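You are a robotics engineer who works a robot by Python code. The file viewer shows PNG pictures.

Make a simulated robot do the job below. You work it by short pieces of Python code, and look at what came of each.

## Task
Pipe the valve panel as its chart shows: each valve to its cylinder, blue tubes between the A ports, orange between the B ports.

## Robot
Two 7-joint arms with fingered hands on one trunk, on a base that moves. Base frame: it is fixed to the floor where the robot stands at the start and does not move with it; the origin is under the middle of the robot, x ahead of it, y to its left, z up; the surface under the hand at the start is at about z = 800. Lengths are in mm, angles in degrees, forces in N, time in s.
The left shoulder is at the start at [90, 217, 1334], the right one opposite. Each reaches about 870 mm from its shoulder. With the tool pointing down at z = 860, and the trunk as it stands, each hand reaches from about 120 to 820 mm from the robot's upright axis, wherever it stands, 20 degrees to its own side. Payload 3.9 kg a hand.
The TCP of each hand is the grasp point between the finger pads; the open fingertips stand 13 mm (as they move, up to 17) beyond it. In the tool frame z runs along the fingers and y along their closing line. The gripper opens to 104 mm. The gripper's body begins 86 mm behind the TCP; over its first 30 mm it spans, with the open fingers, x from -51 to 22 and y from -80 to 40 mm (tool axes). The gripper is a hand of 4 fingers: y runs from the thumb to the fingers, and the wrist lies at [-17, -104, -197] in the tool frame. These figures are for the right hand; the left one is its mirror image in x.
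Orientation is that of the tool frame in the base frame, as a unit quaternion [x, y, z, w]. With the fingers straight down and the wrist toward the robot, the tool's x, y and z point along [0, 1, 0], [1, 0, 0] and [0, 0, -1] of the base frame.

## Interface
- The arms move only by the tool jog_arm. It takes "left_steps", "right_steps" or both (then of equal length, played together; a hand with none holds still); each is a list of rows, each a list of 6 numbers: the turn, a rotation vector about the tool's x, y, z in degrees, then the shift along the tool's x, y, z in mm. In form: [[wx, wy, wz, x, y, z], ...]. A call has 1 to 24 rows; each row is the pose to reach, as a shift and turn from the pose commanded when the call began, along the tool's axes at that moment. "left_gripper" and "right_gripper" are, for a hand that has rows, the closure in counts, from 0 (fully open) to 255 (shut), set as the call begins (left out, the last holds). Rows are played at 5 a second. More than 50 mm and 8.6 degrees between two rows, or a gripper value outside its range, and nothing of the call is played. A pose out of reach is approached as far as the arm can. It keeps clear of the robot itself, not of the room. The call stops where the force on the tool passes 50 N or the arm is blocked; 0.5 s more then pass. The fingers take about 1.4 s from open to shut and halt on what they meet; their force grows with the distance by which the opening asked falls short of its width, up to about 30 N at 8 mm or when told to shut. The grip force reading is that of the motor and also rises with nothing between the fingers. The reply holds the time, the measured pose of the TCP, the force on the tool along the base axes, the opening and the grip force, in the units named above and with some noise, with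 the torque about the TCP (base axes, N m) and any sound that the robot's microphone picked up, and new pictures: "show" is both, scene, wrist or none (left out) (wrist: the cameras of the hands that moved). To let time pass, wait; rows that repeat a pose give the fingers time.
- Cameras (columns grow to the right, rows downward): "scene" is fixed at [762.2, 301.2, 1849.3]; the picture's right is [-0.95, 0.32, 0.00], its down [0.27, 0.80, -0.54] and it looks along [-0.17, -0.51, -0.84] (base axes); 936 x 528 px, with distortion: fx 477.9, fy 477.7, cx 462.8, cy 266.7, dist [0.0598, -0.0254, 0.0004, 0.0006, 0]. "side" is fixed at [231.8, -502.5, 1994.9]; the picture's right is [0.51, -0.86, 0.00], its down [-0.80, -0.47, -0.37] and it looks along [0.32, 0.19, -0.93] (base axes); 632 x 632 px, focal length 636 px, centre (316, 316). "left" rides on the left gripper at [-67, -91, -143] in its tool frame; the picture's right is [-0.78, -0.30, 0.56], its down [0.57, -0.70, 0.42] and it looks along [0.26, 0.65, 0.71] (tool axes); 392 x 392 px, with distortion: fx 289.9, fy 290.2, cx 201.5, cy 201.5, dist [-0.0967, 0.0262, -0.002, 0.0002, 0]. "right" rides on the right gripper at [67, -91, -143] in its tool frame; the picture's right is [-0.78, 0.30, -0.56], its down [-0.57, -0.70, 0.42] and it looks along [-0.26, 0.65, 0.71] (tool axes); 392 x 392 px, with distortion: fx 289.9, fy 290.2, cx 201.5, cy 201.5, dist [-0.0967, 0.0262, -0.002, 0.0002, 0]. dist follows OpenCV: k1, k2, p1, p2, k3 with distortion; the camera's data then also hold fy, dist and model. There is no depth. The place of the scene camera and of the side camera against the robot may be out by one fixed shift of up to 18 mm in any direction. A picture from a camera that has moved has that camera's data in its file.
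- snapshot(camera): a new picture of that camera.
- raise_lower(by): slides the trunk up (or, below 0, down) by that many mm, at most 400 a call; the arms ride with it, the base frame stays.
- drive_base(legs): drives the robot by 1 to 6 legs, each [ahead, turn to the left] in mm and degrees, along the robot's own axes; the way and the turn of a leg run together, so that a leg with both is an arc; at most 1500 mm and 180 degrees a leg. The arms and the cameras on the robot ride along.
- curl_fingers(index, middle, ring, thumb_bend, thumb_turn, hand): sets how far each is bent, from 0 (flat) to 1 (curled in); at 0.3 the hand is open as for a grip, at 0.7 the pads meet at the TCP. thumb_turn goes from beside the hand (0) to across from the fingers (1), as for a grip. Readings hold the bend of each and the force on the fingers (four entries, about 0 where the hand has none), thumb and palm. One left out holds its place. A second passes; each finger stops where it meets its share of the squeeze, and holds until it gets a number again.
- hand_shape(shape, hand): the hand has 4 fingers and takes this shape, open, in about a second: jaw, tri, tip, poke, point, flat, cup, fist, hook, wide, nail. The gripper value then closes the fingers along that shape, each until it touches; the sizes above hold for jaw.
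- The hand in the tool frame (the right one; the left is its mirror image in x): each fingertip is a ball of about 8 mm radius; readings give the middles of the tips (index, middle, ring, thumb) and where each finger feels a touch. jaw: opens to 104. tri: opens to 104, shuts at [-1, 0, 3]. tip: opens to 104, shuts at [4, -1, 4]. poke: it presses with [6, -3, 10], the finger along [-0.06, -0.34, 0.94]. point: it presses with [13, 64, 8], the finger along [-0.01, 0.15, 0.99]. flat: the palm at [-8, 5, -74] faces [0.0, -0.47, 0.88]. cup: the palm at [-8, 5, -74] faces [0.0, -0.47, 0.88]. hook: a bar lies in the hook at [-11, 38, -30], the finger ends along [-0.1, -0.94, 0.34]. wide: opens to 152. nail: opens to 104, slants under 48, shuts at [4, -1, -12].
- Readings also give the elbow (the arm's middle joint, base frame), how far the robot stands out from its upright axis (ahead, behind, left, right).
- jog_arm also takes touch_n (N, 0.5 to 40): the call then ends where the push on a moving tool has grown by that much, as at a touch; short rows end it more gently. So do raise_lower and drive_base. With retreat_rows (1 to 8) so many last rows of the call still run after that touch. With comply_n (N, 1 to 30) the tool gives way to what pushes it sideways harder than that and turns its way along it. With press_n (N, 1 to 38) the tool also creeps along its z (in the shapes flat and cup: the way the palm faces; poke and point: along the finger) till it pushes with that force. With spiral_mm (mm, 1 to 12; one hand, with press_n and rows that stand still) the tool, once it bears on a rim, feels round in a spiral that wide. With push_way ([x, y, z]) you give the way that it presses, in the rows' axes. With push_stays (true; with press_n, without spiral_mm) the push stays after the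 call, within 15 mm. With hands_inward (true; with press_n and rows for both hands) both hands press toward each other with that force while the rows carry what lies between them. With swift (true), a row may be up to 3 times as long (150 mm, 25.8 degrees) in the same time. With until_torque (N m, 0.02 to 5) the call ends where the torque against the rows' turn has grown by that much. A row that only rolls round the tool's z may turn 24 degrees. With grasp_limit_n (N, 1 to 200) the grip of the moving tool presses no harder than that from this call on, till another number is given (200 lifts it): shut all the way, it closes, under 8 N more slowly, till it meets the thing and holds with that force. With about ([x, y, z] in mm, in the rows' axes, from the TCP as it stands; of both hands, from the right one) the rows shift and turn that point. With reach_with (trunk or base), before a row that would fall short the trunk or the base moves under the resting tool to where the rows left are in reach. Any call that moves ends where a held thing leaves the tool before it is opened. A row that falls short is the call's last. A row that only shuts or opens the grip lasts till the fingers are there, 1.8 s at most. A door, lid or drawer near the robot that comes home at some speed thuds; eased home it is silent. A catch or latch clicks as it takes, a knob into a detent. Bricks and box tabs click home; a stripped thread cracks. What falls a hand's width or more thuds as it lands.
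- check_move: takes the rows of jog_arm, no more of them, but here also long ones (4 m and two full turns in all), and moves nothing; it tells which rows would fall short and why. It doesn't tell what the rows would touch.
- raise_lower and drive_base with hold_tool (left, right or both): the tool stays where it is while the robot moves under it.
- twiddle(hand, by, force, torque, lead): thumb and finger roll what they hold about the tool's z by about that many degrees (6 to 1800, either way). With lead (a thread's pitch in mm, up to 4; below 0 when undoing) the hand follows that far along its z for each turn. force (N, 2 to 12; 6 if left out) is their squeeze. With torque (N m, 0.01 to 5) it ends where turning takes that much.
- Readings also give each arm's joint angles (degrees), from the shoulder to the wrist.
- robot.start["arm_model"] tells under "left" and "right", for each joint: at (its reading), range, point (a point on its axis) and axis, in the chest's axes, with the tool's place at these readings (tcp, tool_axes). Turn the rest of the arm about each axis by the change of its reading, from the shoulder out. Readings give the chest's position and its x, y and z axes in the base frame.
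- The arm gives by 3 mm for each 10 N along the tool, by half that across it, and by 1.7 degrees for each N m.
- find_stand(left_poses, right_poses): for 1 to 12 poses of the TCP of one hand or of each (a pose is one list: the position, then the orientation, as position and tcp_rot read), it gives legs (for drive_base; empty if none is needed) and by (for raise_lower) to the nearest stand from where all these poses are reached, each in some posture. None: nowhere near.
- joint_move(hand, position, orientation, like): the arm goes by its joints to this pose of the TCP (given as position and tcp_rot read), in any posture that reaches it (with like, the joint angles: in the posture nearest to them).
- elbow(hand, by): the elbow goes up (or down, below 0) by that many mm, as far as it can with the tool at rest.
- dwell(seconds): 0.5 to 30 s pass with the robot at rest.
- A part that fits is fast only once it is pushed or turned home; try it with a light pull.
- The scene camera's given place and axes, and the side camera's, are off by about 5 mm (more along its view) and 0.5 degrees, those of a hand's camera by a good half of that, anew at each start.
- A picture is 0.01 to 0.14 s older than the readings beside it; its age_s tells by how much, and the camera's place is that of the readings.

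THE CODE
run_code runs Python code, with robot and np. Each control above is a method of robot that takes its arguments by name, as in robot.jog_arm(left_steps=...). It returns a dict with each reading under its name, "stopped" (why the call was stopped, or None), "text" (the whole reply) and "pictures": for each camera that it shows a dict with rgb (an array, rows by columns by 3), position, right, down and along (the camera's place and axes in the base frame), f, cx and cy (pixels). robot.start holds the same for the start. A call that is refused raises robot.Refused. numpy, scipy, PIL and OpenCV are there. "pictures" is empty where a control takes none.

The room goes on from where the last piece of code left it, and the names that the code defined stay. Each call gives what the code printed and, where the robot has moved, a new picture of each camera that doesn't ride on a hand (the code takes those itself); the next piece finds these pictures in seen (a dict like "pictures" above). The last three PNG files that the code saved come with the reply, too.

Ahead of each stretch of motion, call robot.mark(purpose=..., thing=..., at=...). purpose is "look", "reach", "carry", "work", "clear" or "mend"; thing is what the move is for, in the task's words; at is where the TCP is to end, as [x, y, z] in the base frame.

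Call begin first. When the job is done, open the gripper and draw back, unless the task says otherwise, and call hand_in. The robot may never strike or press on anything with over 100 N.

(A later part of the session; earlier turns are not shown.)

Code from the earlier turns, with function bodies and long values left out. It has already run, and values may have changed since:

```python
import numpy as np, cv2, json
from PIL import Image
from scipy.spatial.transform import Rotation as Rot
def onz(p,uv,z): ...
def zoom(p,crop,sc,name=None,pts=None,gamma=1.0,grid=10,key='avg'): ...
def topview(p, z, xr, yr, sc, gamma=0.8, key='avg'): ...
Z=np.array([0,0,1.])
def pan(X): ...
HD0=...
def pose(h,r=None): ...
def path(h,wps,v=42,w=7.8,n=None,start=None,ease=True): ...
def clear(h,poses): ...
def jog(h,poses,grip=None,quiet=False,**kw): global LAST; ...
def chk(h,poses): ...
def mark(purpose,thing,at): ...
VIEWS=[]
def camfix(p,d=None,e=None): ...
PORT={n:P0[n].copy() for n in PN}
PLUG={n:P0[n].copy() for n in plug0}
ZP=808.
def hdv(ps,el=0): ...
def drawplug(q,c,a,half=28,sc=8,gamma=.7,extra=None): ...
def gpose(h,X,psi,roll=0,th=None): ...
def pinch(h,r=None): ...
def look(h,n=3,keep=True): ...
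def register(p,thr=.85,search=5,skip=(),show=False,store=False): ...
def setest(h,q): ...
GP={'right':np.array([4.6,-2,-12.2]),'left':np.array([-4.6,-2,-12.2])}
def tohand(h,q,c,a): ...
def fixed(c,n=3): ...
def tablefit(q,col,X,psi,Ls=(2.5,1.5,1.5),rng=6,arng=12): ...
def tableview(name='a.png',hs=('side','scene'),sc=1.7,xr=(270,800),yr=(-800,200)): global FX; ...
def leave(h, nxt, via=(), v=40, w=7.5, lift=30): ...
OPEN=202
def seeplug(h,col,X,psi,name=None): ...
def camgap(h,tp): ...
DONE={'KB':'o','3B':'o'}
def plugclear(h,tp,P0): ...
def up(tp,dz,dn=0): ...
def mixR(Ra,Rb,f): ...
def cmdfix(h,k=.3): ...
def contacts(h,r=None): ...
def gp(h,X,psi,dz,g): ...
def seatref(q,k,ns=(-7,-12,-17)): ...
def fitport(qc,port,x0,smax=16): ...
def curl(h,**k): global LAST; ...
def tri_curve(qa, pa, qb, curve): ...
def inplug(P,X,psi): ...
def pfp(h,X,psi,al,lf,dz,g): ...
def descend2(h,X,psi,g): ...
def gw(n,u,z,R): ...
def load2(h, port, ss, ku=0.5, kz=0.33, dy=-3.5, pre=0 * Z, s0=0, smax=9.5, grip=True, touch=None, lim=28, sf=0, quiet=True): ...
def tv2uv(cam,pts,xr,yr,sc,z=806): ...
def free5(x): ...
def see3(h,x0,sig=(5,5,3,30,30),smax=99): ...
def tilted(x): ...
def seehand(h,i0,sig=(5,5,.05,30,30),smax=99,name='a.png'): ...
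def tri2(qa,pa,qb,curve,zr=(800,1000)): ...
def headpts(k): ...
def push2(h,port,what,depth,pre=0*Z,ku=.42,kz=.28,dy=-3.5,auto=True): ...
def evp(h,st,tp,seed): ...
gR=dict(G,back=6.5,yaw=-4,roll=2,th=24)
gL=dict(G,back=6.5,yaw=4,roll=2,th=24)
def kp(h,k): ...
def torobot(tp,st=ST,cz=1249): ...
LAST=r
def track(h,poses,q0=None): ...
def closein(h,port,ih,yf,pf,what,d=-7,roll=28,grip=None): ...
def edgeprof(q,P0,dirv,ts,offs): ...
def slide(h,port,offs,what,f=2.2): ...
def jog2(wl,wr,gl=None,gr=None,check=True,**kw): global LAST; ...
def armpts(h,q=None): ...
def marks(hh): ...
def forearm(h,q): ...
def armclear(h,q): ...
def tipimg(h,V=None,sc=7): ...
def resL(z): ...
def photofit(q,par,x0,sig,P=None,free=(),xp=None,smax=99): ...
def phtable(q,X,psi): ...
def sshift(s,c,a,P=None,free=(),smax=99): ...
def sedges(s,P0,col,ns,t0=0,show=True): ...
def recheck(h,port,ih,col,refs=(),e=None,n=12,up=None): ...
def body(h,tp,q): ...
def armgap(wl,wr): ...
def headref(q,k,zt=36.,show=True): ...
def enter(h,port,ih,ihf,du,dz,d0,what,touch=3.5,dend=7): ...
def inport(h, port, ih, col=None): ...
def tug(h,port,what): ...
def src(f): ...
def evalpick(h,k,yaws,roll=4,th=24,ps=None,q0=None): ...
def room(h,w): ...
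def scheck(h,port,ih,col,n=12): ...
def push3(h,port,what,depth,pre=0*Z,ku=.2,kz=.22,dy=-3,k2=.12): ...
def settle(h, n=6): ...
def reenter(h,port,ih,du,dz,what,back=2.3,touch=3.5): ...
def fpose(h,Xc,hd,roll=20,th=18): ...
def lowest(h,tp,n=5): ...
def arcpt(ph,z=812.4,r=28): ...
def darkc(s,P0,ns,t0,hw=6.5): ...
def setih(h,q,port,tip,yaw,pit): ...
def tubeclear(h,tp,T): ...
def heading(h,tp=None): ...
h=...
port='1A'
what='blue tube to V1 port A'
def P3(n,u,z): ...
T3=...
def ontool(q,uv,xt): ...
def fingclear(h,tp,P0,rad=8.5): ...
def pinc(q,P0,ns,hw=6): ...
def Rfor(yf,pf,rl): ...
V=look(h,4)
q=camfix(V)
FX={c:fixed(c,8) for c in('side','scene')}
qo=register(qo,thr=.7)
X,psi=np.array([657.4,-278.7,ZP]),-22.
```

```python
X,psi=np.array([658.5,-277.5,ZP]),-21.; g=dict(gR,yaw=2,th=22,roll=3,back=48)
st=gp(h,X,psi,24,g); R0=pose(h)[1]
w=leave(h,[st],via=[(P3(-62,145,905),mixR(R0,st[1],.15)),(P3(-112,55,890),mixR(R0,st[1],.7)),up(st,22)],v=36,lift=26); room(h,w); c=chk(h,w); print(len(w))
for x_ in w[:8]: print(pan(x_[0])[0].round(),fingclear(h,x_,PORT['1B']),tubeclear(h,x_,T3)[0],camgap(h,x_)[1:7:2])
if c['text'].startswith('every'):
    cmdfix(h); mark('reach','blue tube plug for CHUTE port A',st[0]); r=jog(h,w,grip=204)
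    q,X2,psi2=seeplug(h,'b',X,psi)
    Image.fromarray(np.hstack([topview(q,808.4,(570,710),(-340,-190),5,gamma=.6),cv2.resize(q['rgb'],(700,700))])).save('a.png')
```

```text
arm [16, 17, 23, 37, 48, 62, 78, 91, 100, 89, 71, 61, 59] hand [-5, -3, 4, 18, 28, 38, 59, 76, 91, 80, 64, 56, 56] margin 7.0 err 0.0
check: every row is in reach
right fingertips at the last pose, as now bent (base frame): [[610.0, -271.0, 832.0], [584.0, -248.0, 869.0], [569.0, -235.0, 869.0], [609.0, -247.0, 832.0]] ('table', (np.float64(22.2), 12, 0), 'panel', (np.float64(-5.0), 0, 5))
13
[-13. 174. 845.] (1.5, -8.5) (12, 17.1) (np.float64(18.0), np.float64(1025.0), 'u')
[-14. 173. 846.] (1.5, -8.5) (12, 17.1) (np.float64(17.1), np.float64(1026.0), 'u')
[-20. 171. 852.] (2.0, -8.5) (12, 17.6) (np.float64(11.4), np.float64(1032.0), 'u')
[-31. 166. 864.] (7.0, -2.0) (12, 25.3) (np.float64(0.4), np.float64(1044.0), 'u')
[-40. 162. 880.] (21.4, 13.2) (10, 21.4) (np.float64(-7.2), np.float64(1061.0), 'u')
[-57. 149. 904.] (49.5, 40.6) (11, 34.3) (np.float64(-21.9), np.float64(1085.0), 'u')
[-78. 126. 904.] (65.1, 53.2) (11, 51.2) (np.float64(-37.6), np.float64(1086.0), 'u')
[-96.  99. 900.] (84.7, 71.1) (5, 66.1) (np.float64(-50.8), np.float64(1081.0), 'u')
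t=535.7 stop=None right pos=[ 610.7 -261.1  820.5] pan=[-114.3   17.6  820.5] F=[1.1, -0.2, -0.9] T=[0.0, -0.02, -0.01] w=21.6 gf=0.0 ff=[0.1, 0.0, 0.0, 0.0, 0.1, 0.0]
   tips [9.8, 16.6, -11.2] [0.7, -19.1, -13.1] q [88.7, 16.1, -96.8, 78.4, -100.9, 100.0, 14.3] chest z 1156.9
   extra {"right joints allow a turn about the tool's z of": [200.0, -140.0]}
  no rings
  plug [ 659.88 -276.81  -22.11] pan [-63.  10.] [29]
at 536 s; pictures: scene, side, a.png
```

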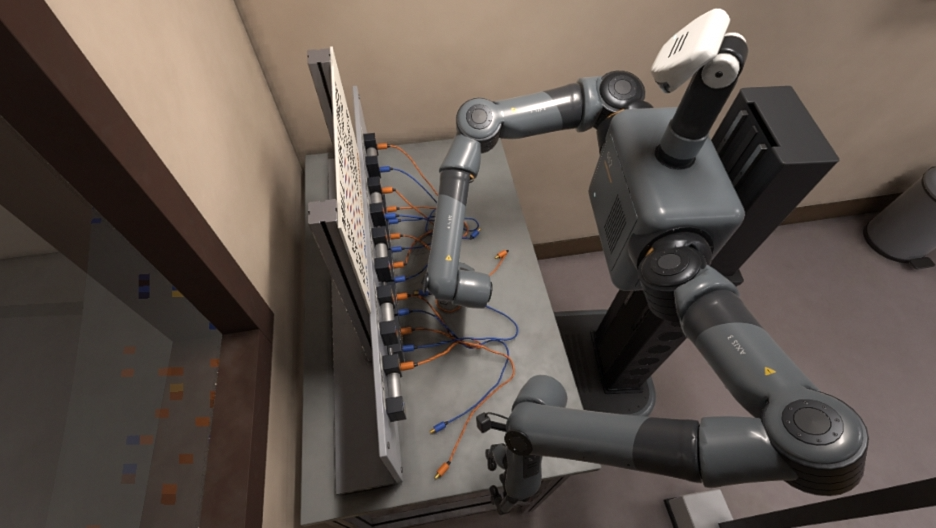

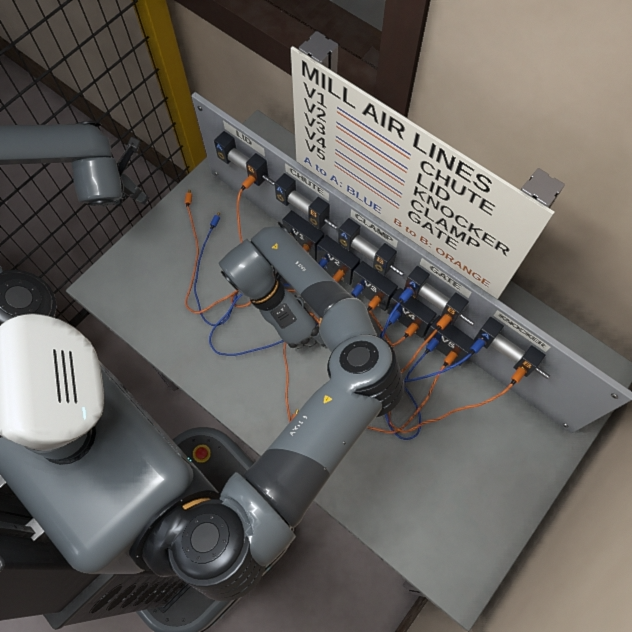

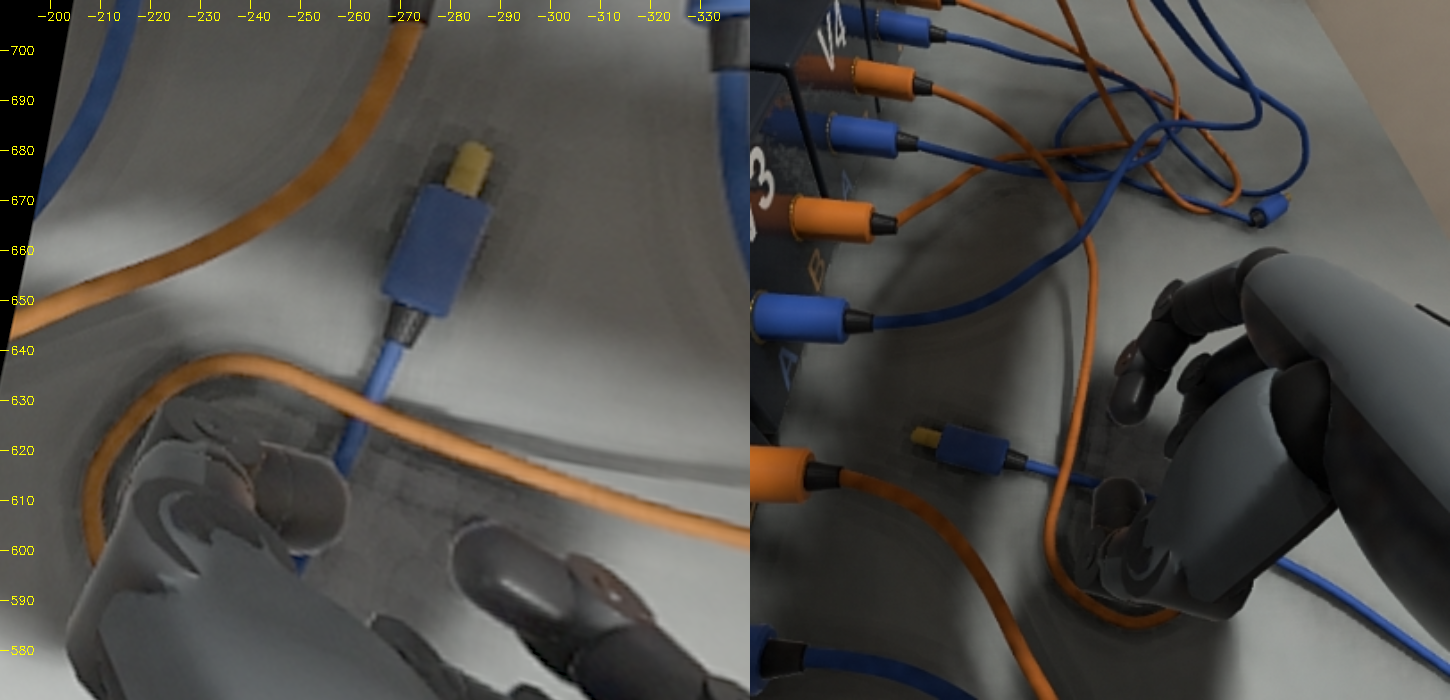

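```python
X,psi=X2,psi2; g=dict(gR,yaw=3,th=22,roll=1.5,side=0)
def along(s_,z): return gp(h,X,psi,z,dict(g,back=-s_))
w=[along(s_,z) for s_,z in((-49,17),(-48.5,9),(-47.5,3.8),(-44.5,1.8),(-39,1.6),(-34,2.4),(-29.5,4.2),(-25.5,6.4),(-21.5,8.4),(-17,8.6),(-13,7.5))]
room(h,w); mark('work','push the orange tube off the blue plug for CHUTE port A',w[-1][0]); r=jog(h,w,grip=OPEN,touch_n=5)
V=look(h,3); q=camfix(V); q['tp']=V['tcp']; setest(h,q)
Image.fromarray(np.hstack([zoom(q,(110,190,290,330),5,gamma=.5),cv2.resize(q['rgb'],(700,700))])).save('a.png')
```

```text
arm [57, 56, 55, 53, 48, 43, 39, 35, 32, 28, 24] hand [54, 54, 53, 50, 45, 40, 35, 31, 28, 23, 19] margin 14.0 err 0.0
t=538.6 stop=None right pos=[ 649.8 -273.1  803.4] pan=[-73.8  11.7 803.4] F=[-0.8, 0.8, 0.1] T=[-0.01, -0.01, 0.03] w=20.7 gf=0.0 ff=[0.1, 0.0, 0.0, 0.0, 0.1, 0.0]
   tips [9.8, 16.6, -11.2] [-0.1, -20.2, -13.0] q [87.8, 12.9, -98.4, 67.8, -102.4, 98.3, 7.1] chest z 1156.9
   extra {"right joints allow a turn about the tool's z of": [210.0, -140.0]}
at 539 s; pictures: scene, side, a.png
```

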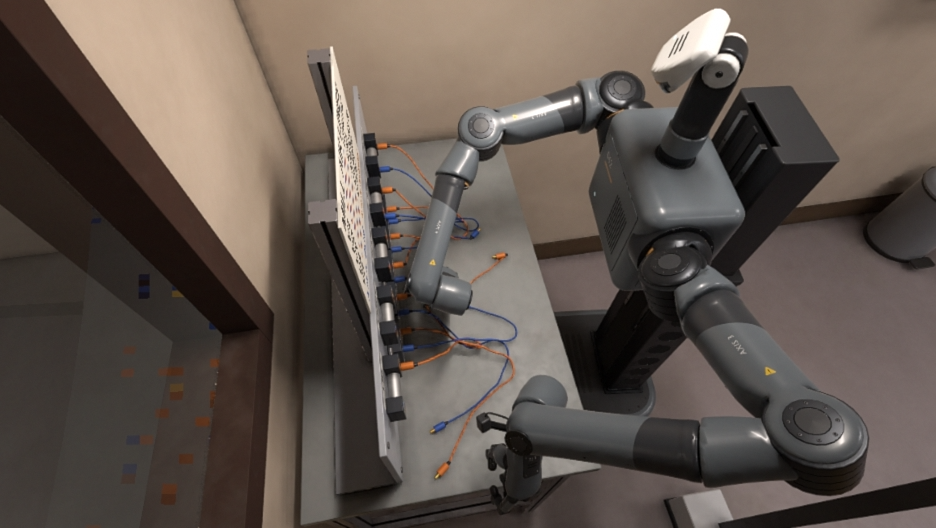

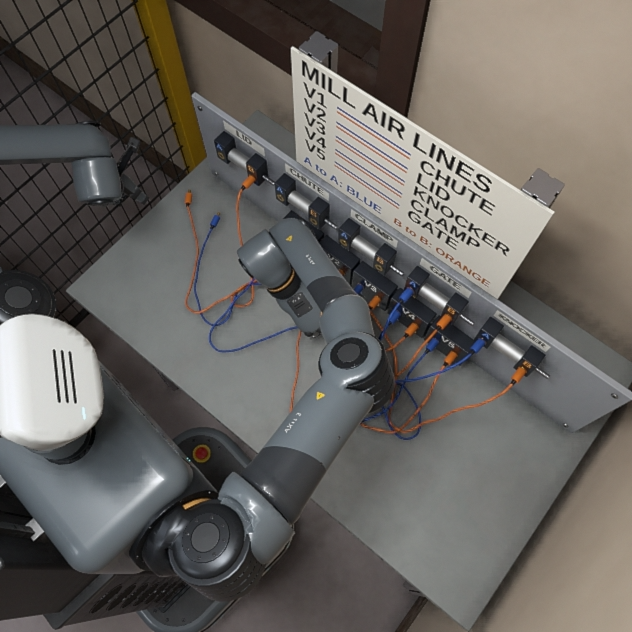

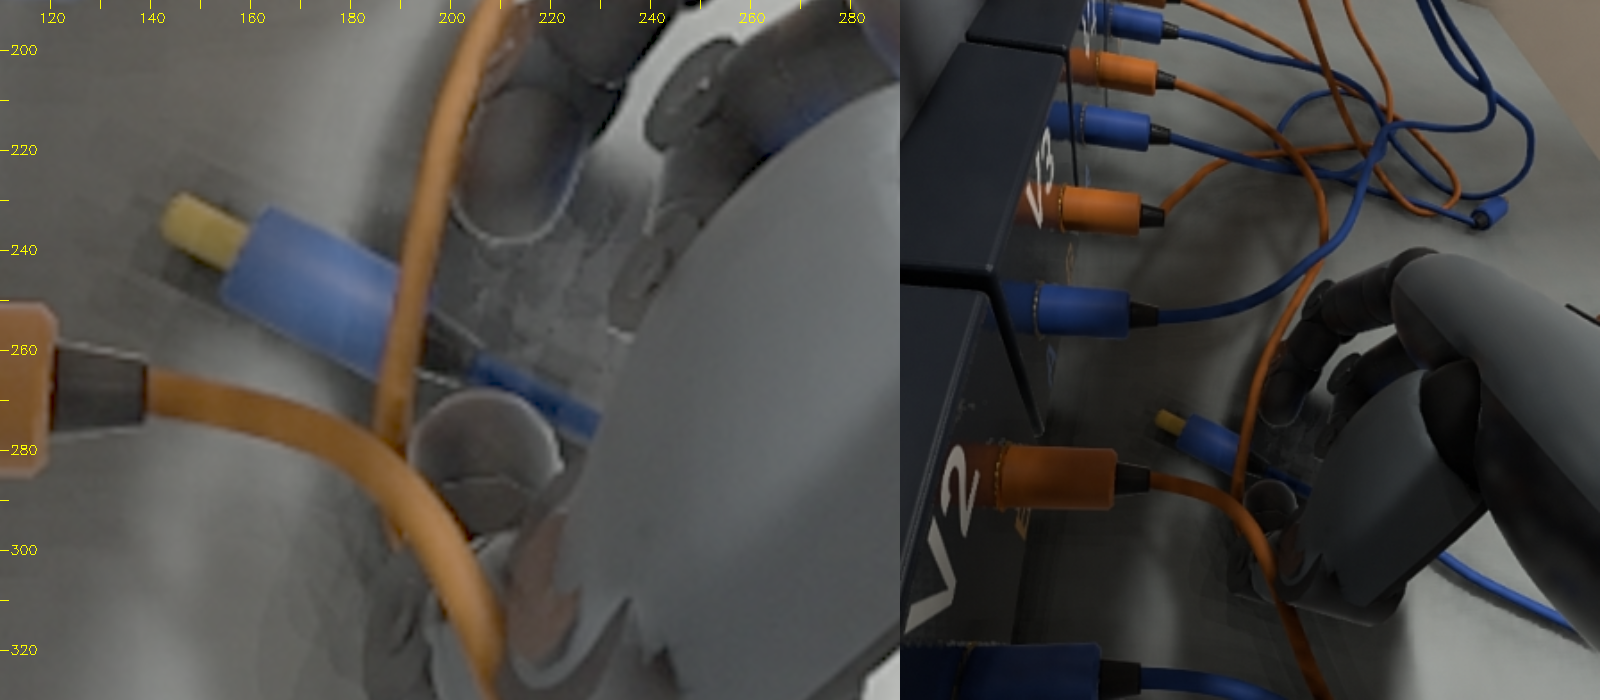

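```python
b=[seatref(q,k) for k in('2B','3A')]
c0=onz(q,np.array([[175.5,249.5]]),ZP)[0]; a0=onz(q,np.array([[146,234.]]),ZP)[0]-onz(q,np.array([[203,263.]]),ZP)[0]; ps0=np.degrees(np.arctan2(a0[1],a0[0])); print(c0,ps0)
X,psi=tablefit(q,'b',c0,ps0,rng=3,arng=6); print(tohand(h,q,X,hdv(psi)).round(1),heading(h),pan(X))
Image.fromarray(np.hstack([drawplug(q,X,hdv(psi),half=45,sc=7,gamma=.55),topview(q,808.4,(610,715),(-345,-215),6,gamma=.6)])).save('a.png')
for hd in(-20,-14,-8):
    g=dict(gR,yaw=hd-psi,th=24,roll=2,back=5); tg=gp(h,X,psi,0,g); t=track(h,path(h,[tg]))[-1]
    print(hd,'cam',camgap(h,tg)[1::2][:2],camgap(h,tg)[6],'hand',clear(h,[tg])[3][::2],'arm',armclear(h,t[5:]),'margin',t[3].round(),[plugclear(h,tg,PORT[k]) for k in('2B','3A')])
```

```text
2B seen at du,width [(np.float64(-0.26), np.float32(15.0)), (np.float64(-0.28), np.float32(14.9)), (np.float64(-0.31), np.float32(14.7))] rear end n -23.7
   3A seen at du,width [(np.float64(-0.59), np.float32(17.4)), (np.float64(-0.86), np.float32(17.1)), (np.float64(-0.91), np.float32(17.3))] rear end n -23.5
[ 668.58529864 -279.27872316  808.3982322 ] -36.24249644382446
  plug [ 668.29 -279.86  -37.68] pan [-55.   8.] [28]
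[ 20.2  -2.8  -7.7 -18.8   3.3] -18.8 [[-54.52369996   7.82194155 808.3982322 ]]
-20 cam (np.float64(-8.3), np.float64(957.0)) 87.0 hand (np.float64(7.5), 19) arm (13, 'heads') margin 18.0 [(np.float64(19.6), 6), (np.float64(45.0), 2)]
-14 cam (np.float64(-16.4), np.float64(957.0)) 91.0 hand (np.float64(16.0), 19) arm (24, 'heads') margin 20.0 [(np.float64(23.8), 6), (np.float64(42.2), 2)]
-8 cam (np.float64(-25.0), np.float64(957.0)) 93.0 hand (np.float64(24.9), 19) arm (35, 'heads') margin 23.0 [(np.float64(27.8), 6), (np.float64(39.4), 2)]
at 539 s; pictures: a.png
```

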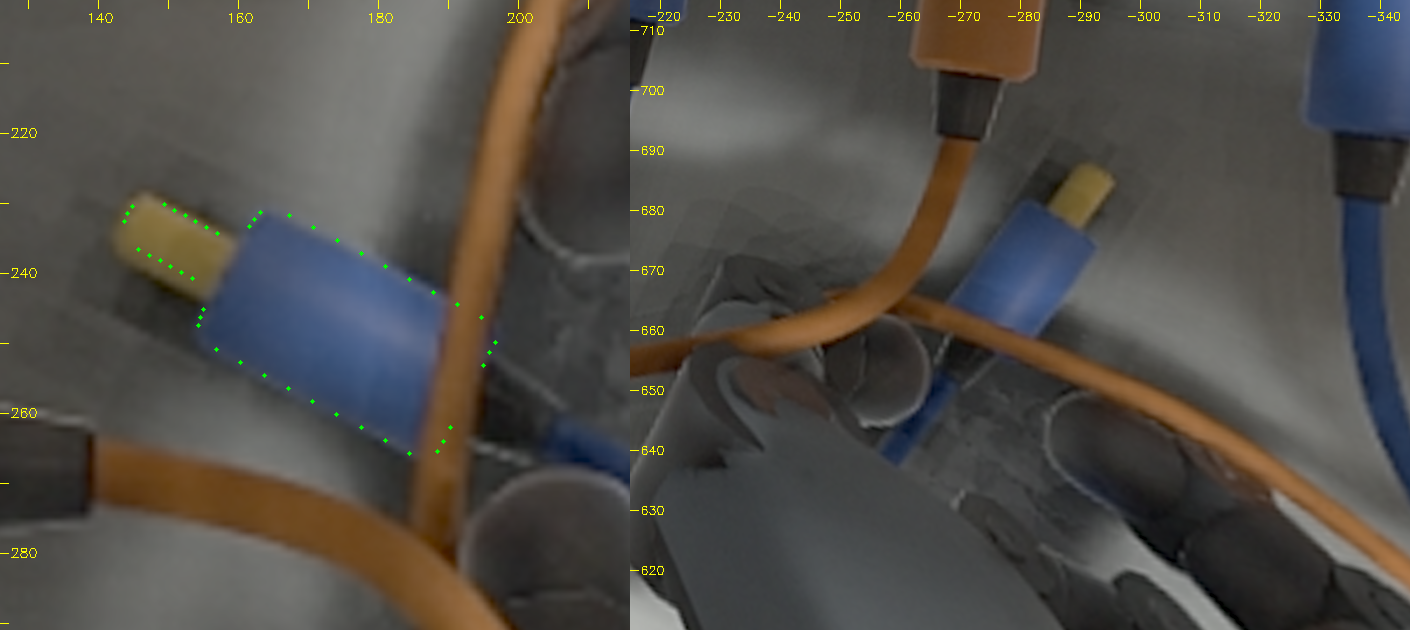

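```python
g=dict(gR,yaw=-20-psi,th=23,roll=2,side=0,back=4.5)
w=[along(s_,z) for s_,z in((-16,7.5),(-11.5,7),(-7.5,5.5),(-5,3.3),(-4.3,1.4),(-4.3,-.3),(-4.3,-1.9),(-4.3,-3.4))]
mark('reach','blue tube plug for CHUTE port A',along(-4.3,0)[0]); r=jog(h,w,touch_n=3.5); print('pinch height',round(pinch(h)[2]-ZP,1),r.get(h+'_touch'))
V=look(h,3); q=camfix(V); q['tp']=V['tcp']; setest(h,q)
X2,psi2=tablefit(q,'b',X,psi,rng=4.5,arng=12); print(tohand(h,q,X2,hdv(psi2)).round(1),camgap(h,q['tp']))
Image.fromarray(np.hstack([drawplug(q,X2,hdv(psi2),half=45,sc=7,gamma=.55),cv2.resize(q['rgb'],(630,630))])).save('a.png')
```

```text
t=541.1 stop=stopped in row 8 (right hand): the force on the tool changed by as much as was asked; the commanded pose now lies on the row's line, as far along as the tool got right pos=[ 663.8 -277.8  795.3] pan=[-59.3   9.2 795.3] F=[-0.2, 1.6, 0.9] T=[-0.03, -0.03, 0.02] w=22.1 gf=0.1 ff=[0.1, 0.1, 0.0, 0.1, 0.0, 0.0]
   tips [9.3, 18.1, -12.0] [-0.1, -20.2, -13.0] q [87.0, 11.4, -98.9, 63.3, -103.1, 97.3, 5.5] chest z 1156.8
   extra {"right joints allow a turn about the tool's z of": [210.0, -140.0], 'stopped in row 8 (right hand)': "the force on the tool changed by as much as was asked; the commanded pose now lies on the row's line, as far along as the tool got"}
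pinch height 0.1 None
  plug [ 649.42 -265.51  -38.58] pan [-75.  19.] [14]
[-17.5   5.6  -0.9 -18.8   2.7] ('cam n max', np.float64(-4.6), 'z', np.float64(956.0), np.float64(991.0), 'u', np.float64(88.0))
at 541 s; pictures: scene, side, a.png
```

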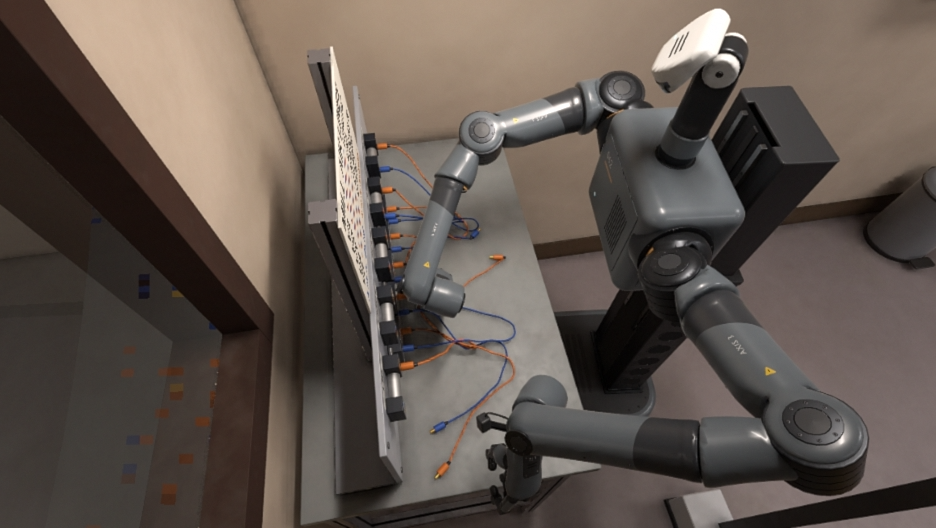

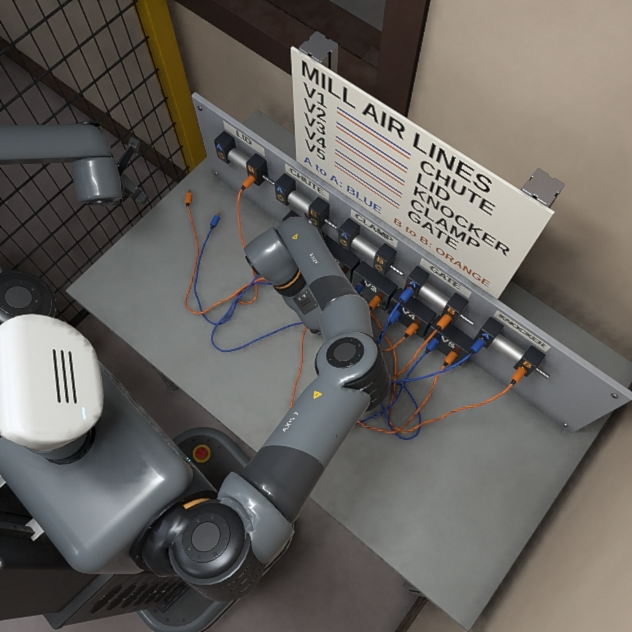

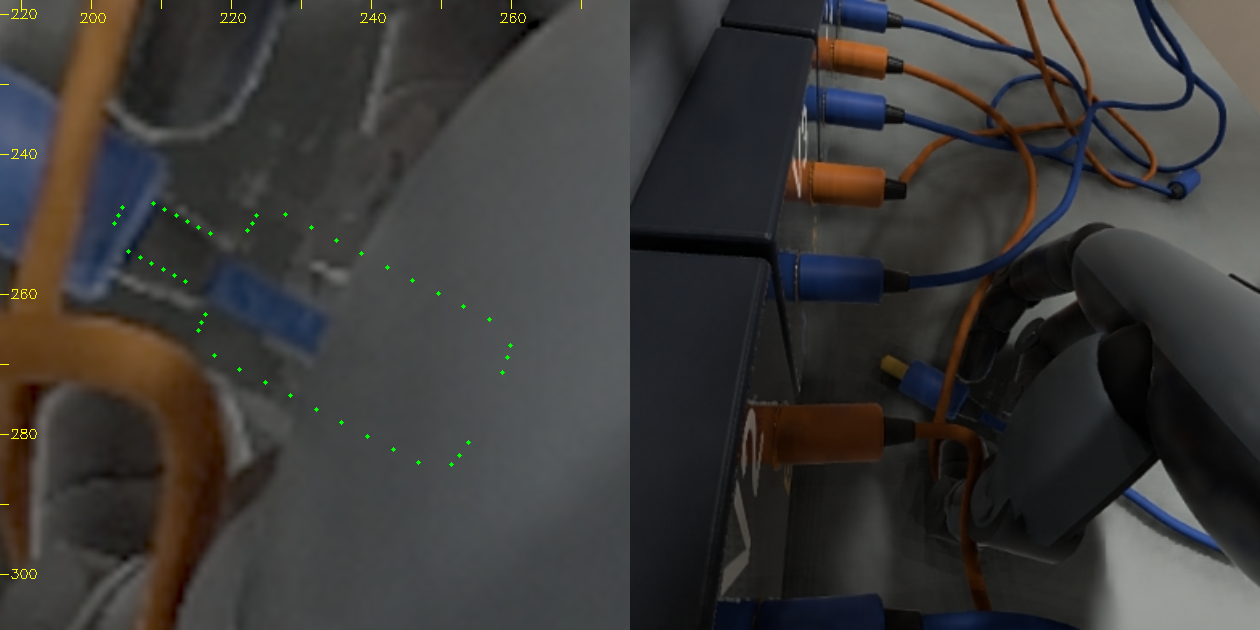

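```python
p,R=pose(h); dn=(R.T@(-Z)).round(3).tolist(); mark('mend','blue tube plug for CHUTE port A',p)
r=jog(h,[(p-1.0*hdv(70),R)]*2,grip=255,grasp_limit_n=9,press_n=3,push_way=dn)
V=look(h,3); q=camfix(V); q['tp']=V['tcp']; setest(h,q); print(contacts(h))
sd=fixed('side',8)
Image.fromarray(np.hstack([zoom(q,(120,190,260,320),5,gamma=.5),topview(sd,805,(400,660),(-380,-80),2.5)])).save('a.png')
```

```text
t=542.0 stop=None right pos=[ 663.7 -279.1  794.9] pan=[-59.2   7.9 794.9] F=[-0.8, 1.7, 5.3] T=[0.01, -0.05, 0.03] w=8.1 gf=5.4 ff=[2.3, 0.1, 0.1, 0.0, 5.7, 0.0]
   tips [7.9, 8.5, -11.5] [0.4, -15.0, -13.1] q [86.9, 11.5, -99.0, 63.3, -103.1, 97.2, 5.5] chest z 1157.6
   extra {'right_touch': [[5.8, 5.1, -7.9], None, None, [-3.9, -8.3, -6.8]], "right joints allow a turn about the tool's z of": [210.0, -140.0]}
[array([ 1.4, -7.3, -3.8]), array([-4. ,  7.8, -8. ])]
at 542 s; pictures: scene, side, a.png
```

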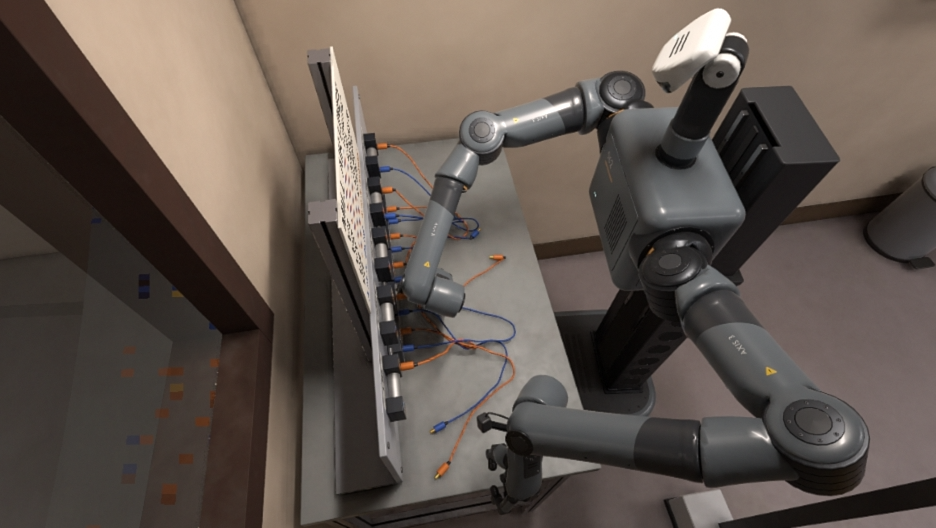

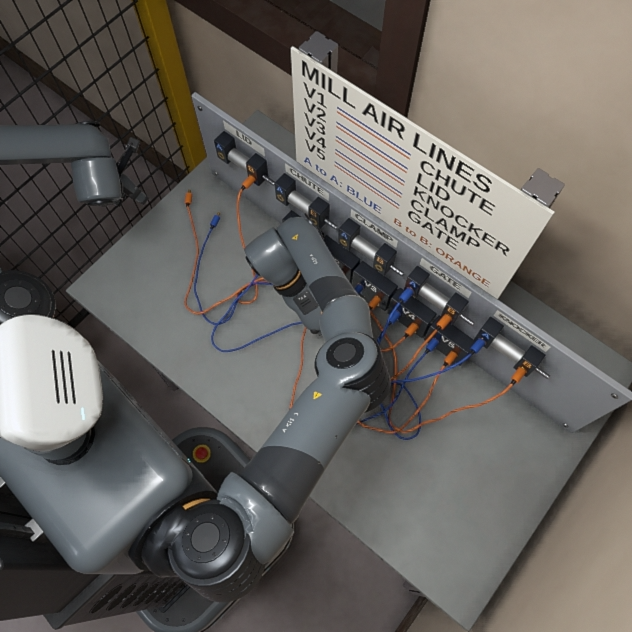

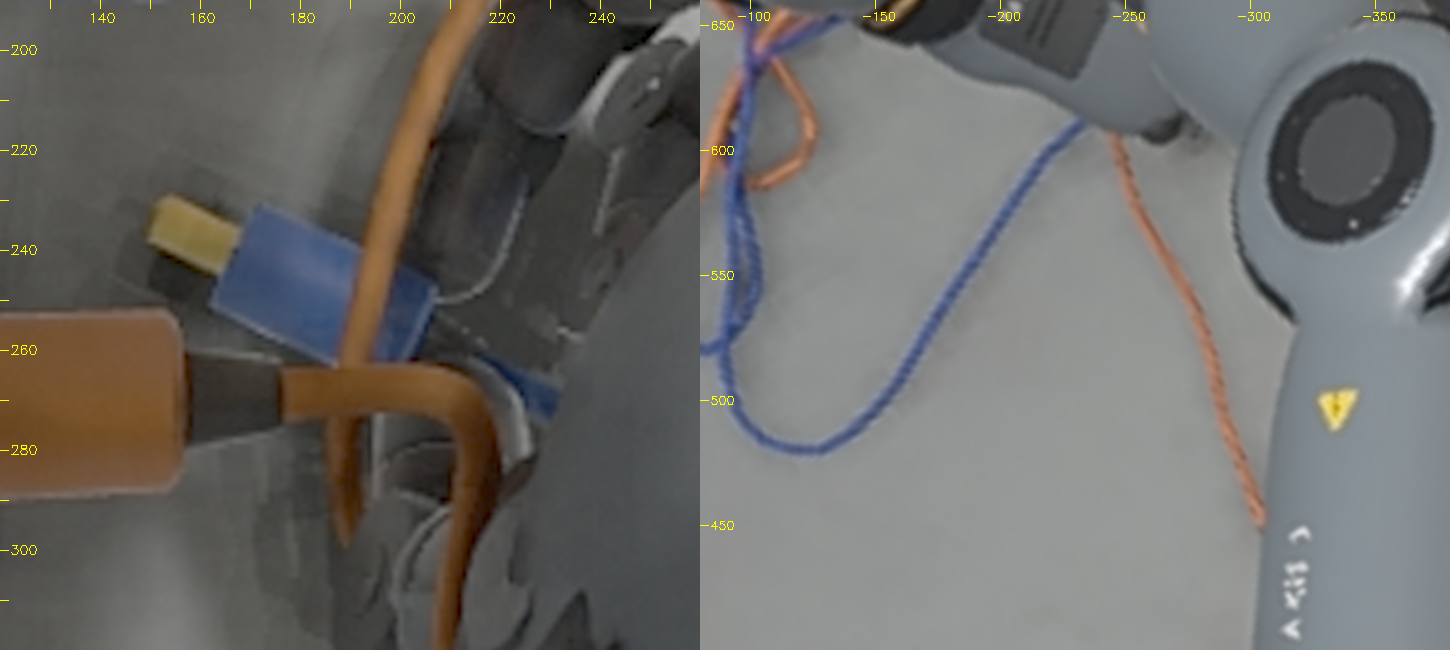

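```python
import inspect
h='right'
print(LAST['text'][:1500])
V=look(h,2)
Image.fromarray(cv2.resize(V['rgb'],(980,980),interpolation=cv2.INTER_CUBIC)).save('a.png')
print(pinch(h), contacts(h))
```

```text
t: 542.0
left_position: [652.7, 182.9, 886.2]
left_tcp_rot: [-0.002, 0.974, -0.133, 0.186]
left_ft_force: [-0.1, -0.1, -0.9]
left_wrist_torque: [-0.01, 0.04, 0.04]
left_gripper_width: 22.7
left_grip_force: 0.1
left_shape: nail
left_bend: [0.72, 0.93, 0.95, 0.5, 1.0]
left_finger forces: [0.0, 0.0, 0.0, 0.1, 0.0, 0.0]
left_fingertips: [[-9.1, 18.1, -12.8], [10.5, -3.6, -45.1], [31.2, -6.7, -54.3], [0.4, -20.4, -14.5]]
left_joint angles: [64.7, 120.5, -88.2, 127.3, -115.5, 62.6, -33.2]
left_elbow: [334.7, 309.4, 1272.6]
right_position: [663.7, -279.1, 794.9]
right_tcp_rot: [0.942, -0.275, 0.193, 0.014]
right_ft_force: [-0.8, 1.7, 5.3]
right_wrist_torque: [0.01, -0.05, 0.03]
right_gripper_width: 8.1
right_grip_force: 5.4
right_shape: nail
right_bend: [0.75, 0.93, 0.95, 0.5, 1.0]
right_finger forces: [2.3, 0.1, 0.1, 0.0, 5.7, 0.0]
right_fingertips: [[7.9, 8.5, -11.5], [-11.0, -2.5, -45.6], [-29.8, -6.9, -53.6], [0.4, -15.0, -13.1]]
right_touch: [[5.8, 5.1, -7.9], -, -, [-3.9, -8.3, -6.8]]
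right_joint angles: [86.9, 11.5, -99.0, 63.3, -103.1, 97.2, 5.5]
right_elbow: [473.7, -408.0, 1139.6]
right joints allow a turn about the tool's z of: [210.0, -140.0]
trunk travel left (down, up): [-610.0, 330.0]
robot x, y, heading: [153.9, -151.7, -14.7]
stands out: [572.0, 241.0, 560.0, 289.0]
chest position: [154.1, -149.8, 1157.6]
chest axes: [[0.9656, -0.26, 0.0007], [0.26, 0.9656, -0.0003], [-0.0006, 0.0005, 1.0]]
[ 663.33888612 -277.72733154  808.15338393] [array([ 1.4, -7.3, -3.8]), array([-4. ,  7.8, -8. ])]
at 542 s; pictures: a.png
```

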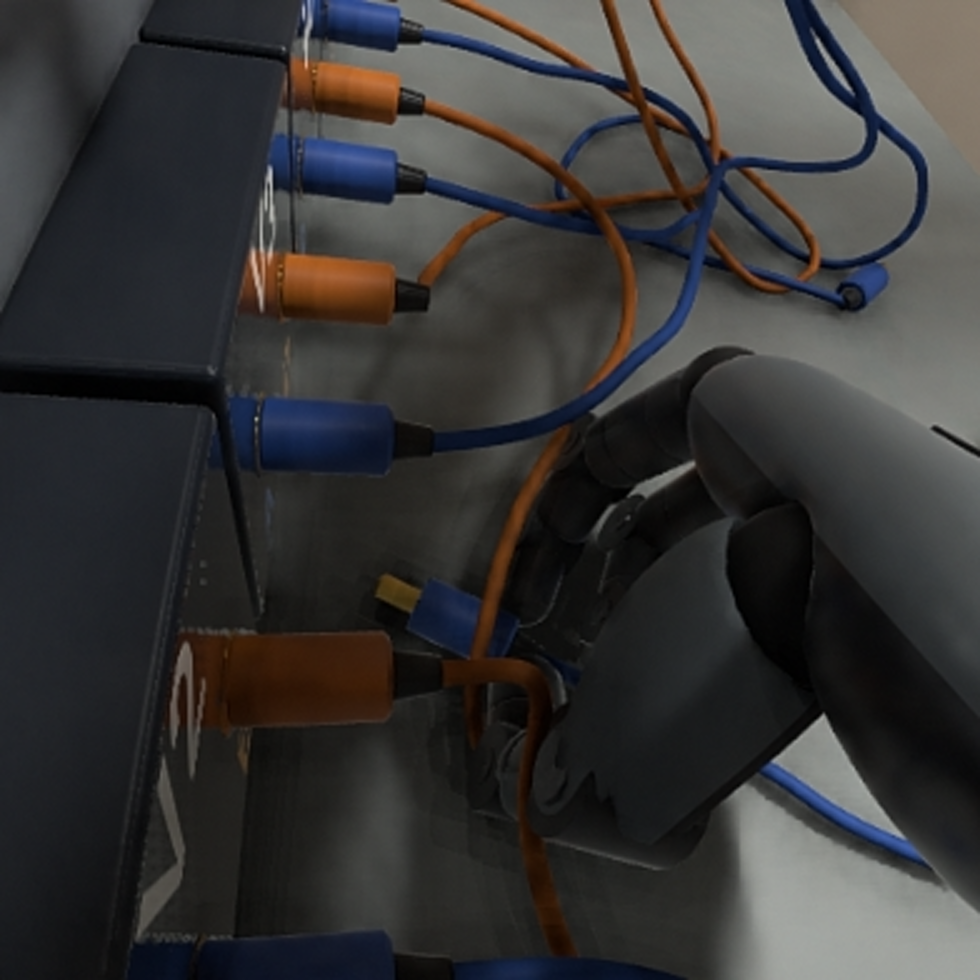

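```python
tableview('a.png',sc=2.0,xr=(370,760),yr=(-560,-60))
print(PLUG, HD0); print(gR,gL)
```

```text
{'O1a': array([734.44325273, 127.76939356, 808.3982322 ]), 'O1b': array([731.96655538,  80.63449809, 808.3982322 ]), 'B1a': array([700.19707299,  39.47742252, 808.3982322 ]), 'B1b': array([705.10517052, -20.15594045, 808.3982322 ]), 'O2a': array([682.0220248 , -88.83888806, 808.3982322 ]), 'O2b': array([584.69517562, -90.55036379, 808.3982322 ]), 'O3a': array([ 520.3208464 , -252.93588049,  808.3982322 ]), 'O3b': array([ 436.04787838, -327.86616797,  808.3982322 ]), 'B2a': array([ 697.02803376, -161.68609712,  808.3982322 ]), 'B2b': array([ 690.13254498, -212.11498787,  808.3982322 ]), 'B3a': array([ 657.4      , -278.7      ,  808.3982322]), 'B3b': array([ 582.28908796, -263.21736333,  808.3982322 ]), 'O4a': array([ 655.95178209, -359.90531843,  808.3982322 ]), 'O4b': array([ 639.91138167, -401.16322834,  808.3982322 ]), 'O5a': array([ 619.51576144, -472.60904152,  808.3982322 ]), 'O5b': array([ 592.48298158, -441.49720008,  808.3982322 ]), 'B4a': array([ 467.99877856, -436.76704225,  808.3982322 ]), 'B4b': array([ 401.83300554, -460.88483943,  808.3982322 ]), 'B5a': array([ 642.56173722, -538.75142529,  808.3982322 ]), 'B5b': array([ 504.74685762, -724.76192232,  808.3982322 ])} {'O1a': np.float64(28.81834875987752), 'O1b': np.float64(-0.01680611578891024), 'B1a': np.float64(15.21975929033385), 'B1b': np.float64(21.978517450060615), 'O2a': 47.0, 'O2b': np.float64(-51.653860783875686), 'O3a': np.float64(-80.7207027419811), 'O3b': np.float64(15.847701123751484), 'B2a': np.float64(-4.295703709369662), 'B2b': np.float64(-6.109380823657848), 'B3a': -22.0, 'B3b': np.float64(63.38170374033754), 'O4a': -10, 'O4b': -7, 'O5a': np.float64(60.59493222222123), 'O5b': np.float64(34.58980472334533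), 'B4a': np.float64(-157.53014237282017), 'B4b': np.float64(82.27336449203416), 'B5a': np.float64(105.1823023890528), 'B5b': np.float64(-71.38877716493005)}
{'back': 6.5, 'side': 0, 'yaw': -4, 'roll': 2, 'th': 24} {'back': 6.5, 'side': 0, 'yaw': 4, 'roll': 2, 'th': 24}
at 542 s; pictures: a.png
```

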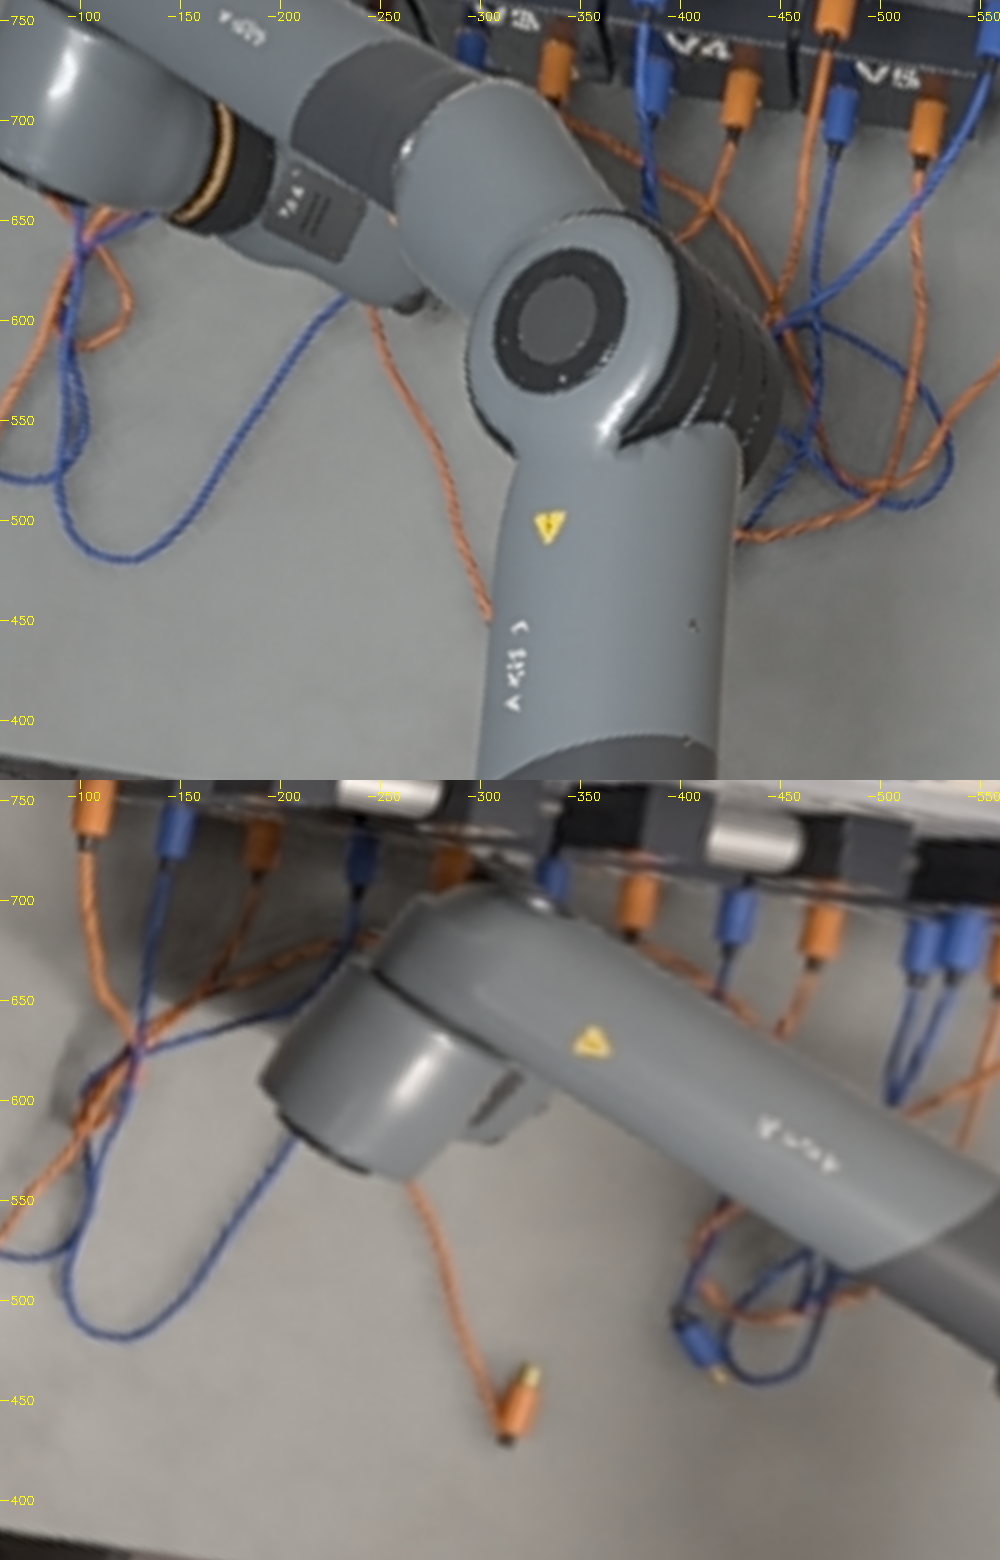

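```python
h='right'
cmdfix(h)
p,R=pose(h); g0=pinch(h); print(g0, heading(h))
tg=gpose(h,np.array([580,-294,ZP+2.0]),-20,2,24)
print(np.degrees(Rot.from_matrix(R.T@tg[1]).magnitude()))
a=hdv(-20)
w=[(p+1.5*Z-1*a,R),(p+3.5*Z-6*a,R)]
w+=path(h,[(np.array([620,-283,p[2]+7]),mixR(R,tg[1],.5)),(tg[0]+3*Z+8*a,tg[1]),tg],v=18,start=w[-1])
print(len(w)); chk(h,w); room(h,w); print([camgap(h,x)[1] for x in w]); print([ (x[0]+x[1]@GP[h]).round(1) for x in w])
```

```text
[ 663.57888612 -278.23733154  806.56338393] -19.7
1.4010851506503559
8
check: every row is in reach
right fingertips at the last pose, as now bent (base frame): [[577.0, -305.0, 810.0], [556.0, -280.0, 835.0], [541.0, -266.0, 836.0], [583.0, -280.0, 811.0]] ('table', (np.float64(-1.7), 0, 0), 'panel', (np.float64(5.3), 0, 19))
  arm [11, 15, 25, 41, 56, 70, 82, 88] hand [5, 10, 20, 38, 54, 69, 82, 88] margin 17.0 err 0.0
[np.float64(-5.9), np.float64(-10.8), np.float64(-21.4), np.float64(-38.7), np.float64(-55.3), np.float64(-69.7), np.float64(-82.9), np.float64(-89.0)]
[array([ 662.6, -277.9,  808.1]), array([ 657.9, -276.2,  810.1]), array([ 647.6, -276.9,  811.4]), array([ 630.6, -279.7,  813.2]), array([ 613.9, -284.3,  813.6]), array([ 599. , -293.1,  813.5]), array([ 585.8, -296.5,  813.1]), array([ 580. , -294. ,  810.4])]
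at 542 s; pictures: scene, side
```

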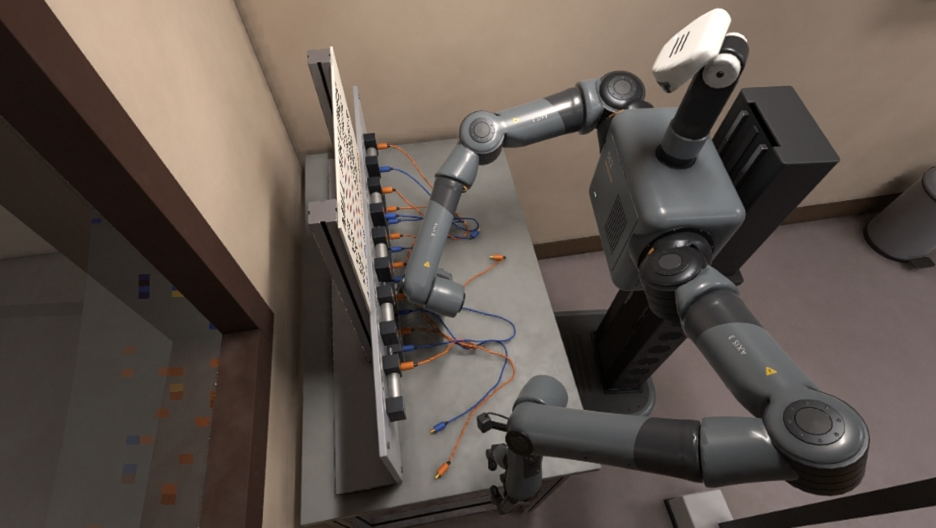

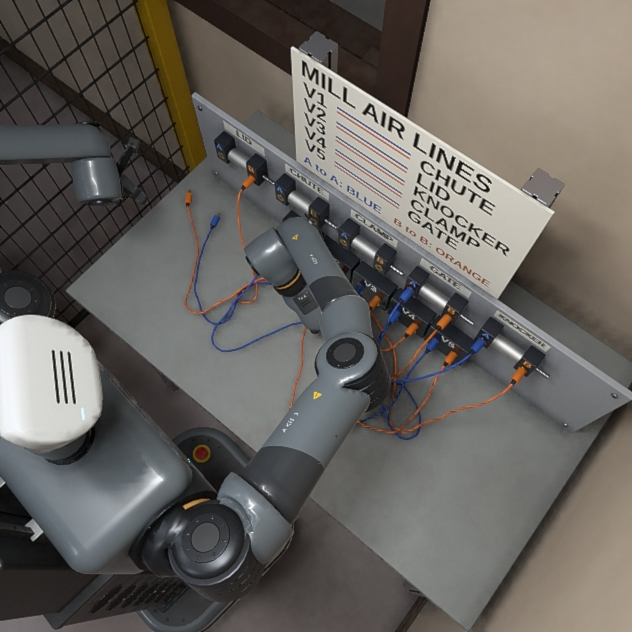

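```python
w=[(p+1.5*Z-1*a,R),(p+3.5*Z-6*a,R)]
mid=gpose(h,np.array([615,-285,ZP+5.5]),-20,2,24)
w+=path(h,[mid,tg],v=18,start=w[-1])
print([ (x[0]+x[1]@GP[h]).round(1) for x in w])
mark('mend','blue tube of V1 A: draw its free plug out from under the orange tube',tg[0])
r=jog(h,w,grip=255,grasp_limit_n=10)
V=look(h,2)
Image.fromarray(cv2.resize(V['rgb'],(980,980),interpolation=cv2.INTER_CUBIC)).save('a.png')
print(pinch(h), contacts(h))
```

```text
[array([ 662.6, -277.9,  808.1]), array([ 657.9, -276.2,  810.1]), array([ 648.2, -278. ,  811.7]), array([ 631.8, -281.3,  813.4]), array([ 615.4, -284.9,  813.9]), array([ 599.2, -288.9,  813.1]), array([ 586.3, -292.2,  811.5]), array([ 580. , -294. ,  810.4])]
t=544.0 stop=None right pos=[ 580.5 -293.5  798.6] pan=[-139.2  -19.   798.6] F=[-0.1, 0.3, 0.2] T=[0.0, 0.01, 0.01] w=2.5 gf=4.7 ff=[3.9, 0.0, 0.0, 0.0, 3.8, 0.1]
   tips [7.8, 6.1, -12.2] [0.2, -11.6, -13.8] q [87.0, 21.0, -100.5, 87.2, -103.0, 97.9, 21.1] chest z 1158.0
   extra {'right_touch': [[8.3, 0.3, -8.5], None, None, [3.8, -8.1, -10.0]], "right joints allow a turn about the tool's z of": [200.0, -140.0]}
[ 580.44455013 -292.60840499  811.76062246] [array([ 4.4, -3.1, -2. ]), array([ 1.4,  6.1, -2. ])]
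at 544 s; pictures: scene, side, a.png
```

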